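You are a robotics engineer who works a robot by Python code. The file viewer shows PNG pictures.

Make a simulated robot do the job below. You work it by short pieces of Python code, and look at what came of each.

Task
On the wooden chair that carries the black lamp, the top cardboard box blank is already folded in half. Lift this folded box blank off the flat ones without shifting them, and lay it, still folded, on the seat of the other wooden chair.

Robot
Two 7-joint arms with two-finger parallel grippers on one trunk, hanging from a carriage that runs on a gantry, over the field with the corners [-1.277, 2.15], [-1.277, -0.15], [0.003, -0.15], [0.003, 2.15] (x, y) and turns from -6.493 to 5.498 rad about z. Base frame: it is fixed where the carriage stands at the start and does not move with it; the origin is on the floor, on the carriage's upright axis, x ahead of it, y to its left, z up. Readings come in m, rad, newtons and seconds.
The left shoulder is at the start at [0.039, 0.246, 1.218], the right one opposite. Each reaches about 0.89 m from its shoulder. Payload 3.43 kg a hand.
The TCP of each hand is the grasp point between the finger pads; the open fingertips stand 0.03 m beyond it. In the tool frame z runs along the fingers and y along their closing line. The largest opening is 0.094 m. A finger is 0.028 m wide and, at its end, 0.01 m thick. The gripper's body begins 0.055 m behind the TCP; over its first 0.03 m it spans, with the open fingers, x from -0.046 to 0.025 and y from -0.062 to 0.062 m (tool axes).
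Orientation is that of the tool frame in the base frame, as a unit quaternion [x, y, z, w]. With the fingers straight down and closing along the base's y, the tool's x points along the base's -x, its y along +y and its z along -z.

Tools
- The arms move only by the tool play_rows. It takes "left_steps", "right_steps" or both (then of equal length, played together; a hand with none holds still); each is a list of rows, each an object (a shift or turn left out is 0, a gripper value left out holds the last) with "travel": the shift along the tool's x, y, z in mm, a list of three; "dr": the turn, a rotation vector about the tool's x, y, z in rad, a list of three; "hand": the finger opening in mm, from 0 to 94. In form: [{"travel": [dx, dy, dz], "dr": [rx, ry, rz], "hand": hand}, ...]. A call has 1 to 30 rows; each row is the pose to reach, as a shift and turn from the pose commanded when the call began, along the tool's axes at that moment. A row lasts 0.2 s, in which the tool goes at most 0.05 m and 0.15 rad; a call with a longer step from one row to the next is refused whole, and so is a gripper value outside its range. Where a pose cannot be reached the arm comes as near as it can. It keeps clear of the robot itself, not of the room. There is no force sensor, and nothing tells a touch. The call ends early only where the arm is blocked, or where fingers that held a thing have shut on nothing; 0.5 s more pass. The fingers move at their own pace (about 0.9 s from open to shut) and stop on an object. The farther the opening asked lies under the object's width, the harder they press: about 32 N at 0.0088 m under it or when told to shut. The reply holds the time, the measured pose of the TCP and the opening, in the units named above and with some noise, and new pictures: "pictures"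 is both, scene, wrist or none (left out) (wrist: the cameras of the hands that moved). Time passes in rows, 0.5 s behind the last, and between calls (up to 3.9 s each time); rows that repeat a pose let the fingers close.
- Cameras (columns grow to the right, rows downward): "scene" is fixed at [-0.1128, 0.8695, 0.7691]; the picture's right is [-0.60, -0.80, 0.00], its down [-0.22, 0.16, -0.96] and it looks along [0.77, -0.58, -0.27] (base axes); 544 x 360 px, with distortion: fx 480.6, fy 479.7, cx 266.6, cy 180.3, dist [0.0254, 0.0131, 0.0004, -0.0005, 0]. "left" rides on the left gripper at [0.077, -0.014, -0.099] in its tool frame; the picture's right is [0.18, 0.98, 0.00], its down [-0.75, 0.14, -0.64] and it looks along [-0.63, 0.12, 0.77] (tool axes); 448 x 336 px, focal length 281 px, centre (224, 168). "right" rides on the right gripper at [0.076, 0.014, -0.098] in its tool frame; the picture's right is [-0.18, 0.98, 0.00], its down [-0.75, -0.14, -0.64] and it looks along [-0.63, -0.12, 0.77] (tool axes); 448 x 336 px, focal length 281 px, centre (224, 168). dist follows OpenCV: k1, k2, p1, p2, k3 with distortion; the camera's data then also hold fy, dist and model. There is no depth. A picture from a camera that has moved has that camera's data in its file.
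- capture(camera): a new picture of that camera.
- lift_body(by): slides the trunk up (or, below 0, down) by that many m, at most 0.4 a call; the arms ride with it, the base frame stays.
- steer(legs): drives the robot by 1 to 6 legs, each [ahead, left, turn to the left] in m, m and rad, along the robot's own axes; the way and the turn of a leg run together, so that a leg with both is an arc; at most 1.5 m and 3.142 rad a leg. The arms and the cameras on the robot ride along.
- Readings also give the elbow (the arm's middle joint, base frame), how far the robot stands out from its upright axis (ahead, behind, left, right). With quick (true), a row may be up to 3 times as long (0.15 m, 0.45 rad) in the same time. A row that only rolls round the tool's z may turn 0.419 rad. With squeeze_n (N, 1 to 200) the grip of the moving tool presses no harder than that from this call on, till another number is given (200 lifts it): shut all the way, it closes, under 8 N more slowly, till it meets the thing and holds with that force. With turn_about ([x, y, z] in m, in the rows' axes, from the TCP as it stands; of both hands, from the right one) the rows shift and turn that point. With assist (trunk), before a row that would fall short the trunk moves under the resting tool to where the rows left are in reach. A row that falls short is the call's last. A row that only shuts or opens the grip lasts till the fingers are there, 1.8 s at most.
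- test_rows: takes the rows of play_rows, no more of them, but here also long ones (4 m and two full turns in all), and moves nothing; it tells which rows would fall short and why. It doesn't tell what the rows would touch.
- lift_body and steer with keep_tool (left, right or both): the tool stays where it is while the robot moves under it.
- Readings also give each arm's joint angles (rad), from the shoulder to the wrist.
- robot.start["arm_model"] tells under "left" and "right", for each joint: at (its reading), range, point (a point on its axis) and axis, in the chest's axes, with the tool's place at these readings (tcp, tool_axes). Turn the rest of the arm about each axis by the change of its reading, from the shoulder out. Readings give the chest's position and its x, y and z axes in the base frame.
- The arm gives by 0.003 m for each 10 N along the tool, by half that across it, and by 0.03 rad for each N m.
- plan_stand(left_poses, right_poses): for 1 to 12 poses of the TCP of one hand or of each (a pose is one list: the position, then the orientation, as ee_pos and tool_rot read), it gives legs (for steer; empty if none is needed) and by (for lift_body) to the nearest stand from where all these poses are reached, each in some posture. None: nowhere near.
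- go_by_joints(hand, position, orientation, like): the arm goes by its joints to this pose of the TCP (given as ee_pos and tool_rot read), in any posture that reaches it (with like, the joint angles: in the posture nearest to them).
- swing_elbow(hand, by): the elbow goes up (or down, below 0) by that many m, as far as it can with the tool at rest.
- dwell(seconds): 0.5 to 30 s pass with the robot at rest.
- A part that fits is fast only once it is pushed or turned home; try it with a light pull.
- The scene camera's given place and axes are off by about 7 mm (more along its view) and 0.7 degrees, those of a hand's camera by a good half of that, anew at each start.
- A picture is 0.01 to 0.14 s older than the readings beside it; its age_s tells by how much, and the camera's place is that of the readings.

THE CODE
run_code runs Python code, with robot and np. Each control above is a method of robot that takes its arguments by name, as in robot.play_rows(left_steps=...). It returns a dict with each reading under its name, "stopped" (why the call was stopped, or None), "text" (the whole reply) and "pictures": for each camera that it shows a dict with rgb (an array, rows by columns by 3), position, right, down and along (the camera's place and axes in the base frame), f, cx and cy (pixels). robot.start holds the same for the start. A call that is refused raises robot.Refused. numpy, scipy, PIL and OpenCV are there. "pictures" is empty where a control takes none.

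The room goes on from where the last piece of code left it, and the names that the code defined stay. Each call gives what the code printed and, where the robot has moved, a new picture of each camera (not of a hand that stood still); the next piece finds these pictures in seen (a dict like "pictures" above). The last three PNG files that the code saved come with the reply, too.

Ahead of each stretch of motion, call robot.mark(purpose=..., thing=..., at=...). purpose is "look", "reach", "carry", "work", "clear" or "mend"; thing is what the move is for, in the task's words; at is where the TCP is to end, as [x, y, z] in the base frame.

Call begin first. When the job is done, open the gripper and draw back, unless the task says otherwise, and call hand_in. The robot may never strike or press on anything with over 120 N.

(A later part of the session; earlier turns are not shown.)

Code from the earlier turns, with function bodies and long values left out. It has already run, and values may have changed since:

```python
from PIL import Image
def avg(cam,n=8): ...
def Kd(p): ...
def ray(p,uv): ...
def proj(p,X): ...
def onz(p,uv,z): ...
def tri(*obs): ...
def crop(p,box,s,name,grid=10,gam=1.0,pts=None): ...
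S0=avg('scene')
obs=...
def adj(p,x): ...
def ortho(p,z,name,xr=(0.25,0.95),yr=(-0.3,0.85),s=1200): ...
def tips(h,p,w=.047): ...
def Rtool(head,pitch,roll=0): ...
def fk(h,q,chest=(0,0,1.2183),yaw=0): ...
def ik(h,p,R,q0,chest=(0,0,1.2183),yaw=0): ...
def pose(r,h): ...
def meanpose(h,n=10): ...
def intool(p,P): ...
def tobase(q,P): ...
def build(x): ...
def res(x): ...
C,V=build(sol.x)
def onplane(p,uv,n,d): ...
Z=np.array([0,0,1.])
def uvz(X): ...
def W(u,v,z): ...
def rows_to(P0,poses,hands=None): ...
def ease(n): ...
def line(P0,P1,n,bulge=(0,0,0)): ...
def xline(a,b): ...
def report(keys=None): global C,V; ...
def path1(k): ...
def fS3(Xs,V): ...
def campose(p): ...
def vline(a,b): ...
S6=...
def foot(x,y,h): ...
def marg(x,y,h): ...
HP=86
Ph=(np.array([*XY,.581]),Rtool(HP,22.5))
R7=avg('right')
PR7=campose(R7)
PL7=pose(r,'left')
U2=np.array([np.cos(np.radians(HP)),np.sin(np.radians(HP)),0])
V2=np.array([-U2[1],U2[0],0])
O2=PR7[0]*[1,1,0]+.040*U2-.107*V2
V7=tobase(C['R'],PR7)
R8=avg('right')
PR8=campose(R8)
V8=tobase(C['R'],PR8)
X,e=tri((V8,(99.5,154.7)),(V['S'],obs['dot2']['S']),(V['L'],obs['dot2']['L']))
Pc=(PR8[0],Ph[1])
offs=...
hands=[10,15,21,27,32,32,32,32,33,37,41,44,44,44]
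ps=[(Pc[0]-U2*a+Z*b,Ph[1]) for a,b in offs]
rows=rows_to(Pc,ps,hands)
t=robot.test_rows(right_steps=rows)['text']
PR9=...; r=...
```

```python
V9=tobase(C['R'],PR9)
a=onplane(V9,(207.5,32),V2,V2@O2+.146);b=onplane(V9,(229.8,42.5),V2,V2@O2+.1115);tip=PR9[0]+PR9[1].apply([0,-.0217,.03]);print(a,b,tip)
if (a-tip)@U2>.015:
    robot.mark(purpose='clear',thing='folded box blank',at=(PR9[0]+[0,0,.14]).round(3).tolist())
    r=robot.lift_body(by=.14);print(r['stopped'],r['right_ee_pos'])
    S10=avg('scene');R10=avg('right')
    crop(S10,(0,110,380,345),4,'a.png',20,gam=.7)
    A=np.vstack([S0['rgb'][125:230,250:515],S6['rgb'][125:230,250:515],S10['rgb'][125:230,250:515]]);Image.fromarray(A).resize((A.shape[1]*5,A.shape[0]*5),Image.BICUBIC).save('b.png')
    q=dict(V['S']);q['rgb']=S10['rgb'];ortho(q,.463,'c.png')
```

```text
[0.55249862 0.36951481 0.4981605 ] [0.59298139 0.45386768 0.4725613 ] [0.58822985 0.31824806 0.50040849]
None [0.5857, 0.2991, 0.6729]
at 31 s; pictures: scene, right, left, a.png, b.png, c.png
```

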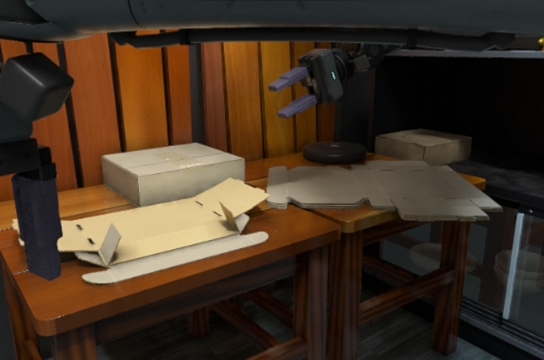

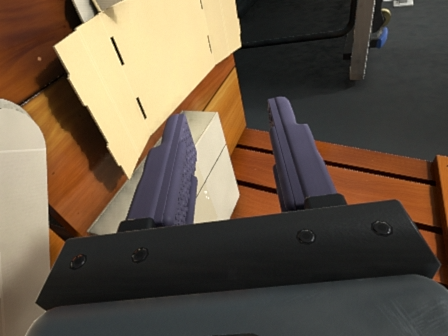

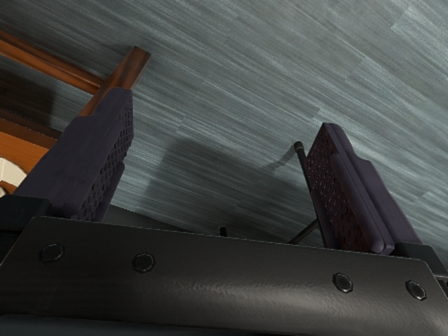

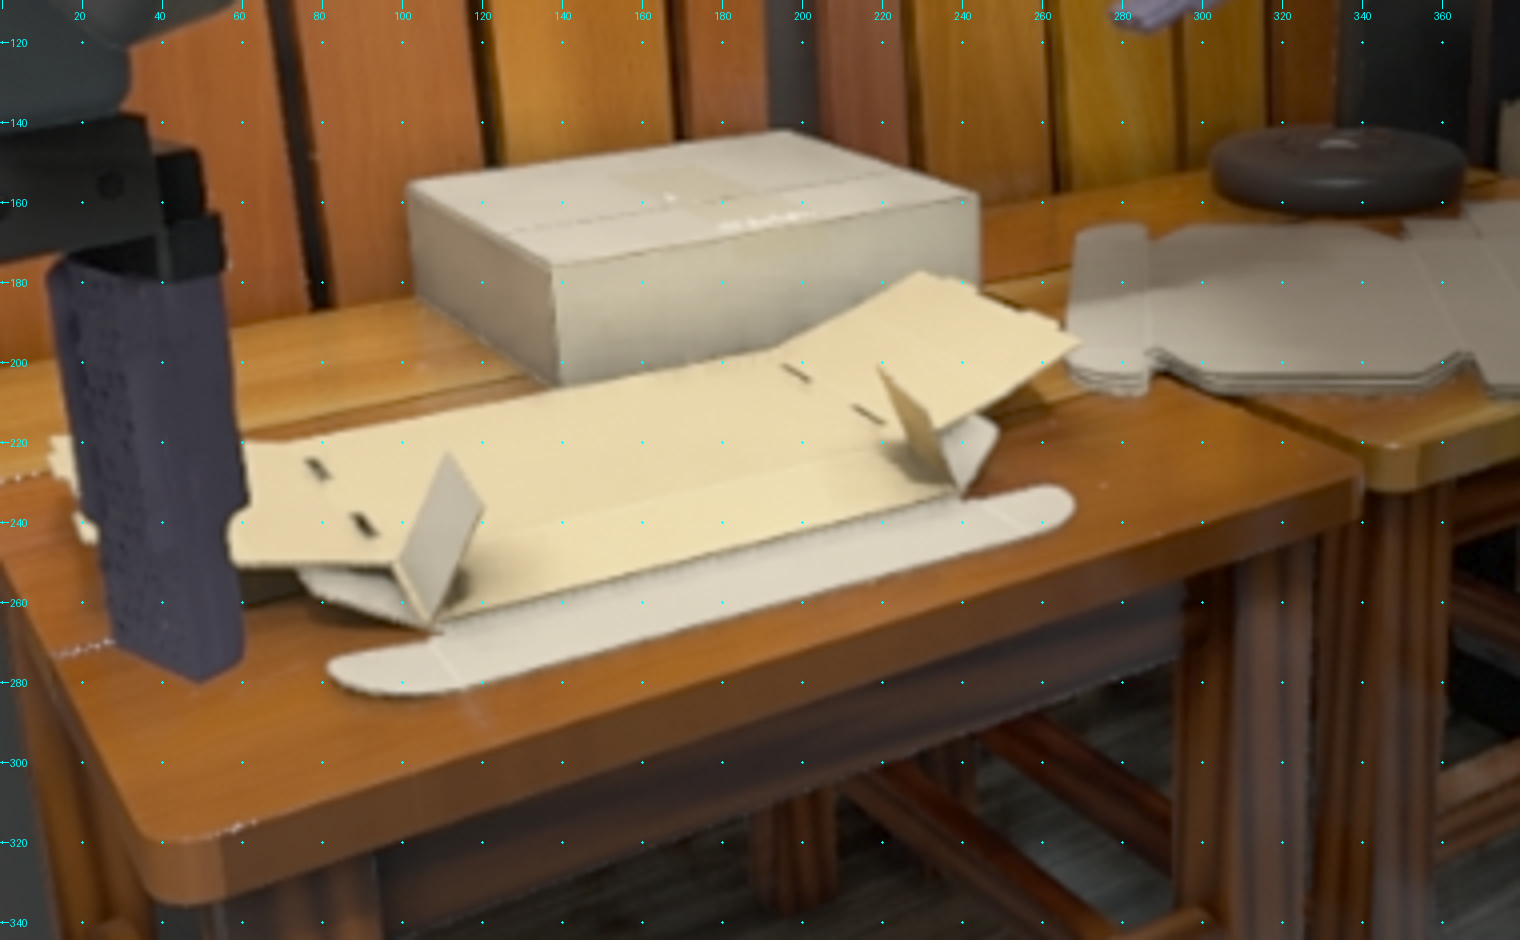

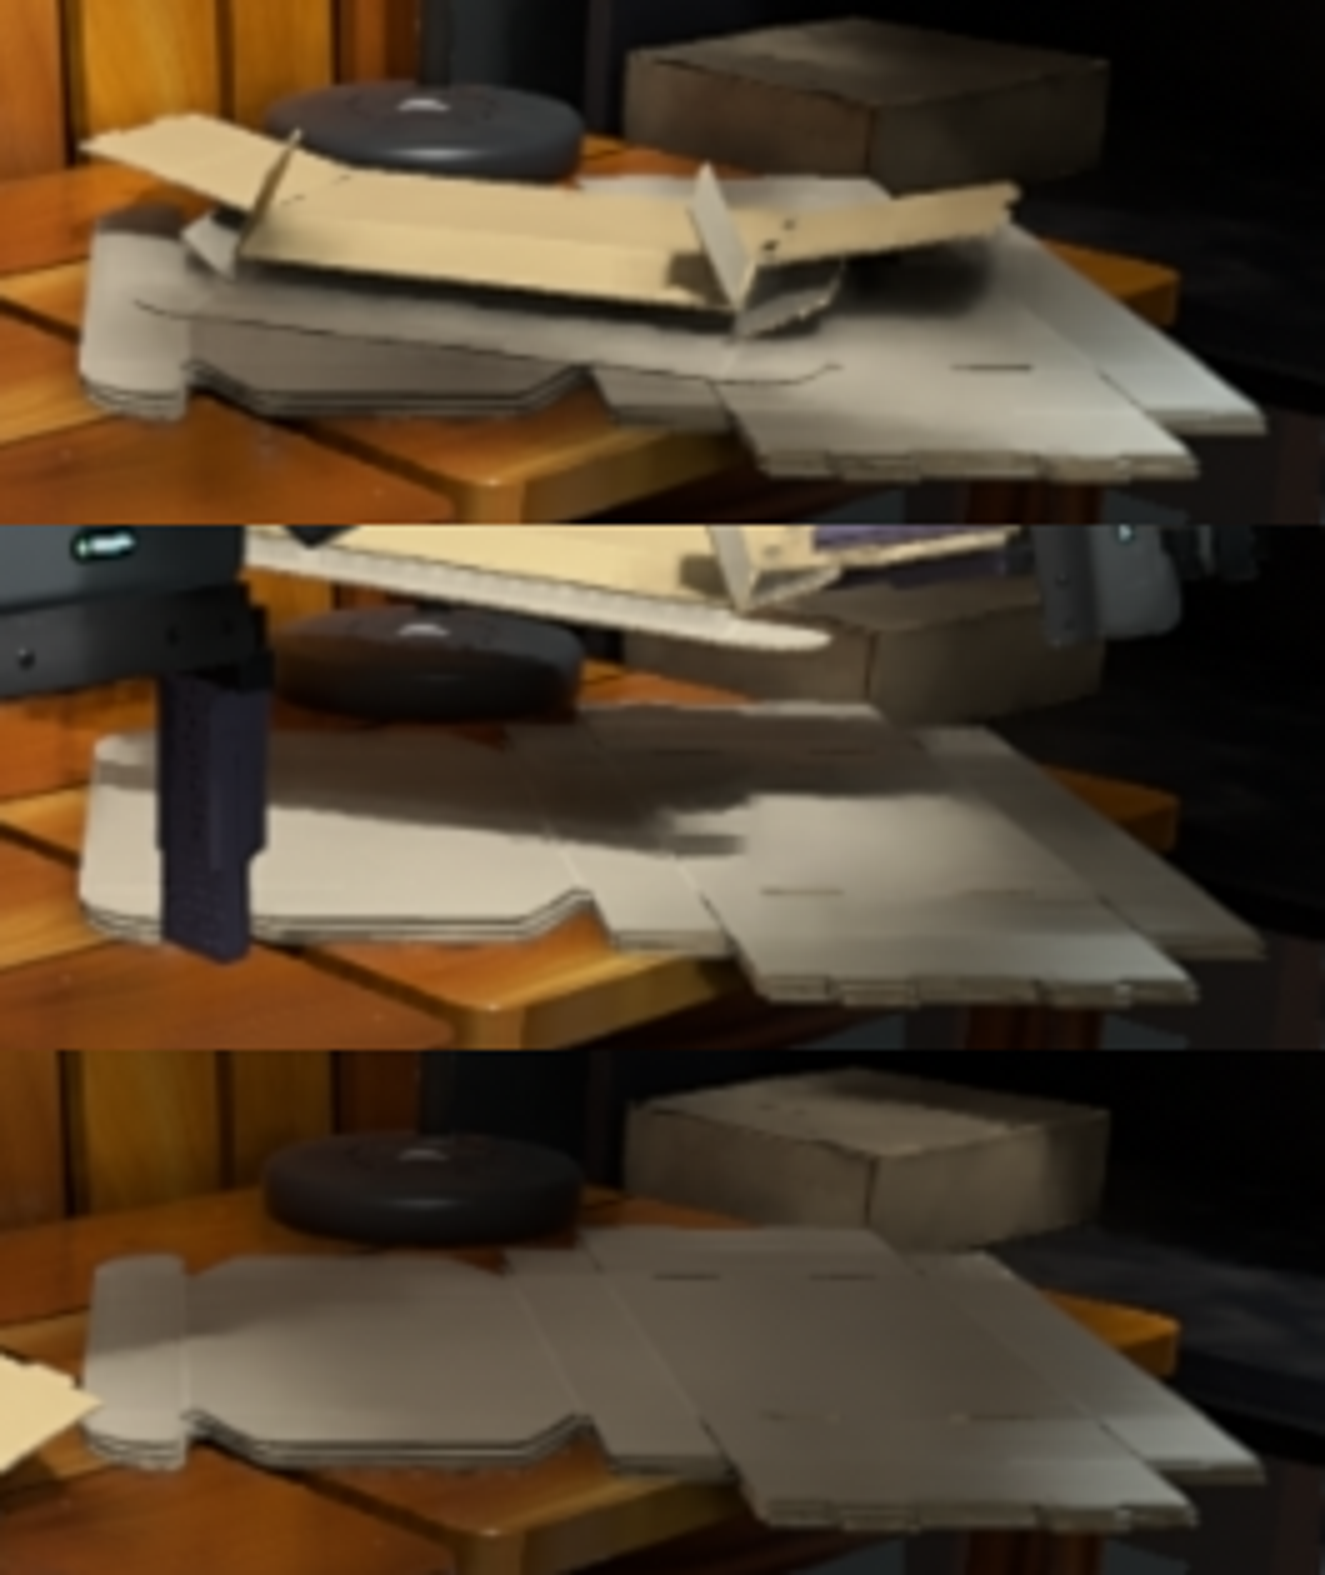

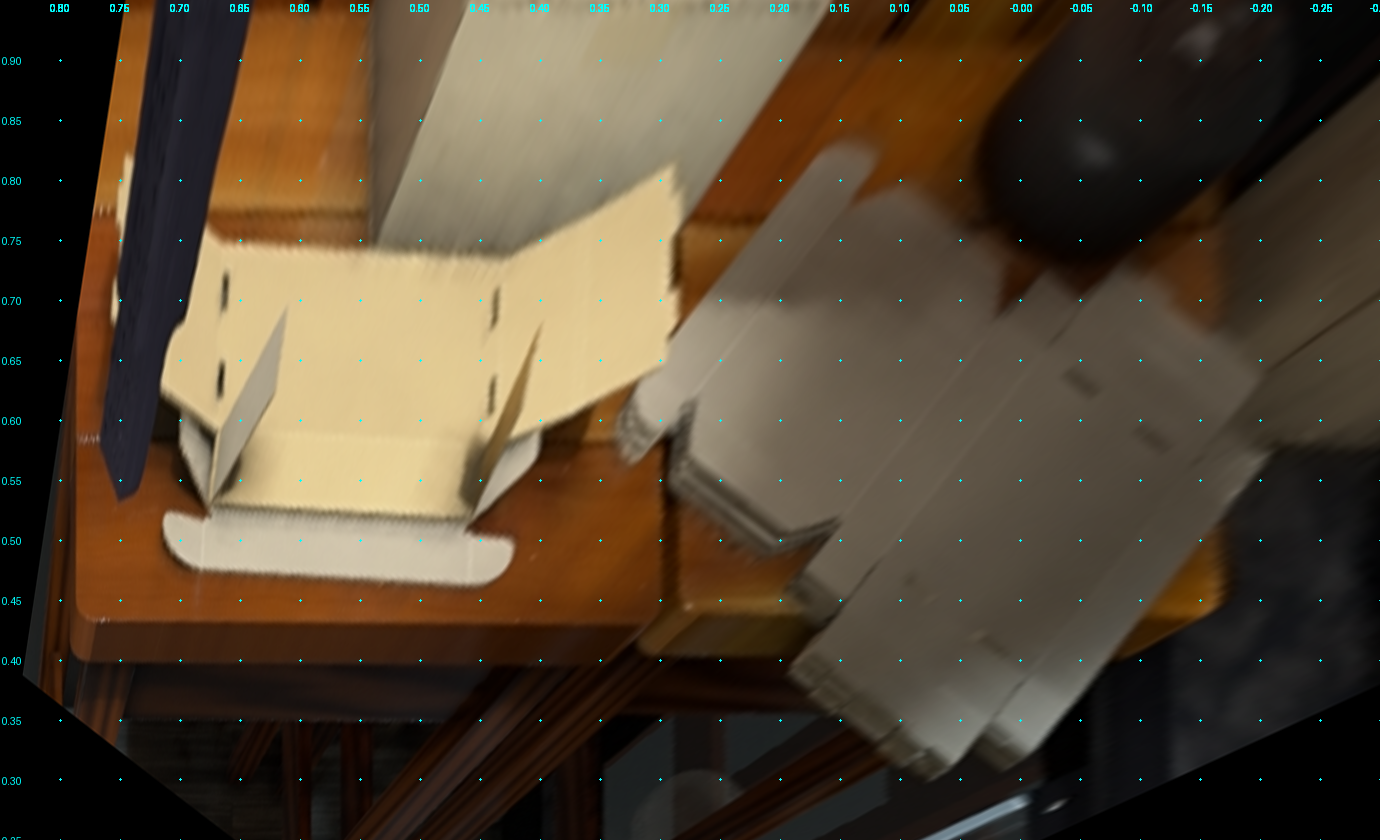

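Request:
hand_in()

```text
Handed in.
```

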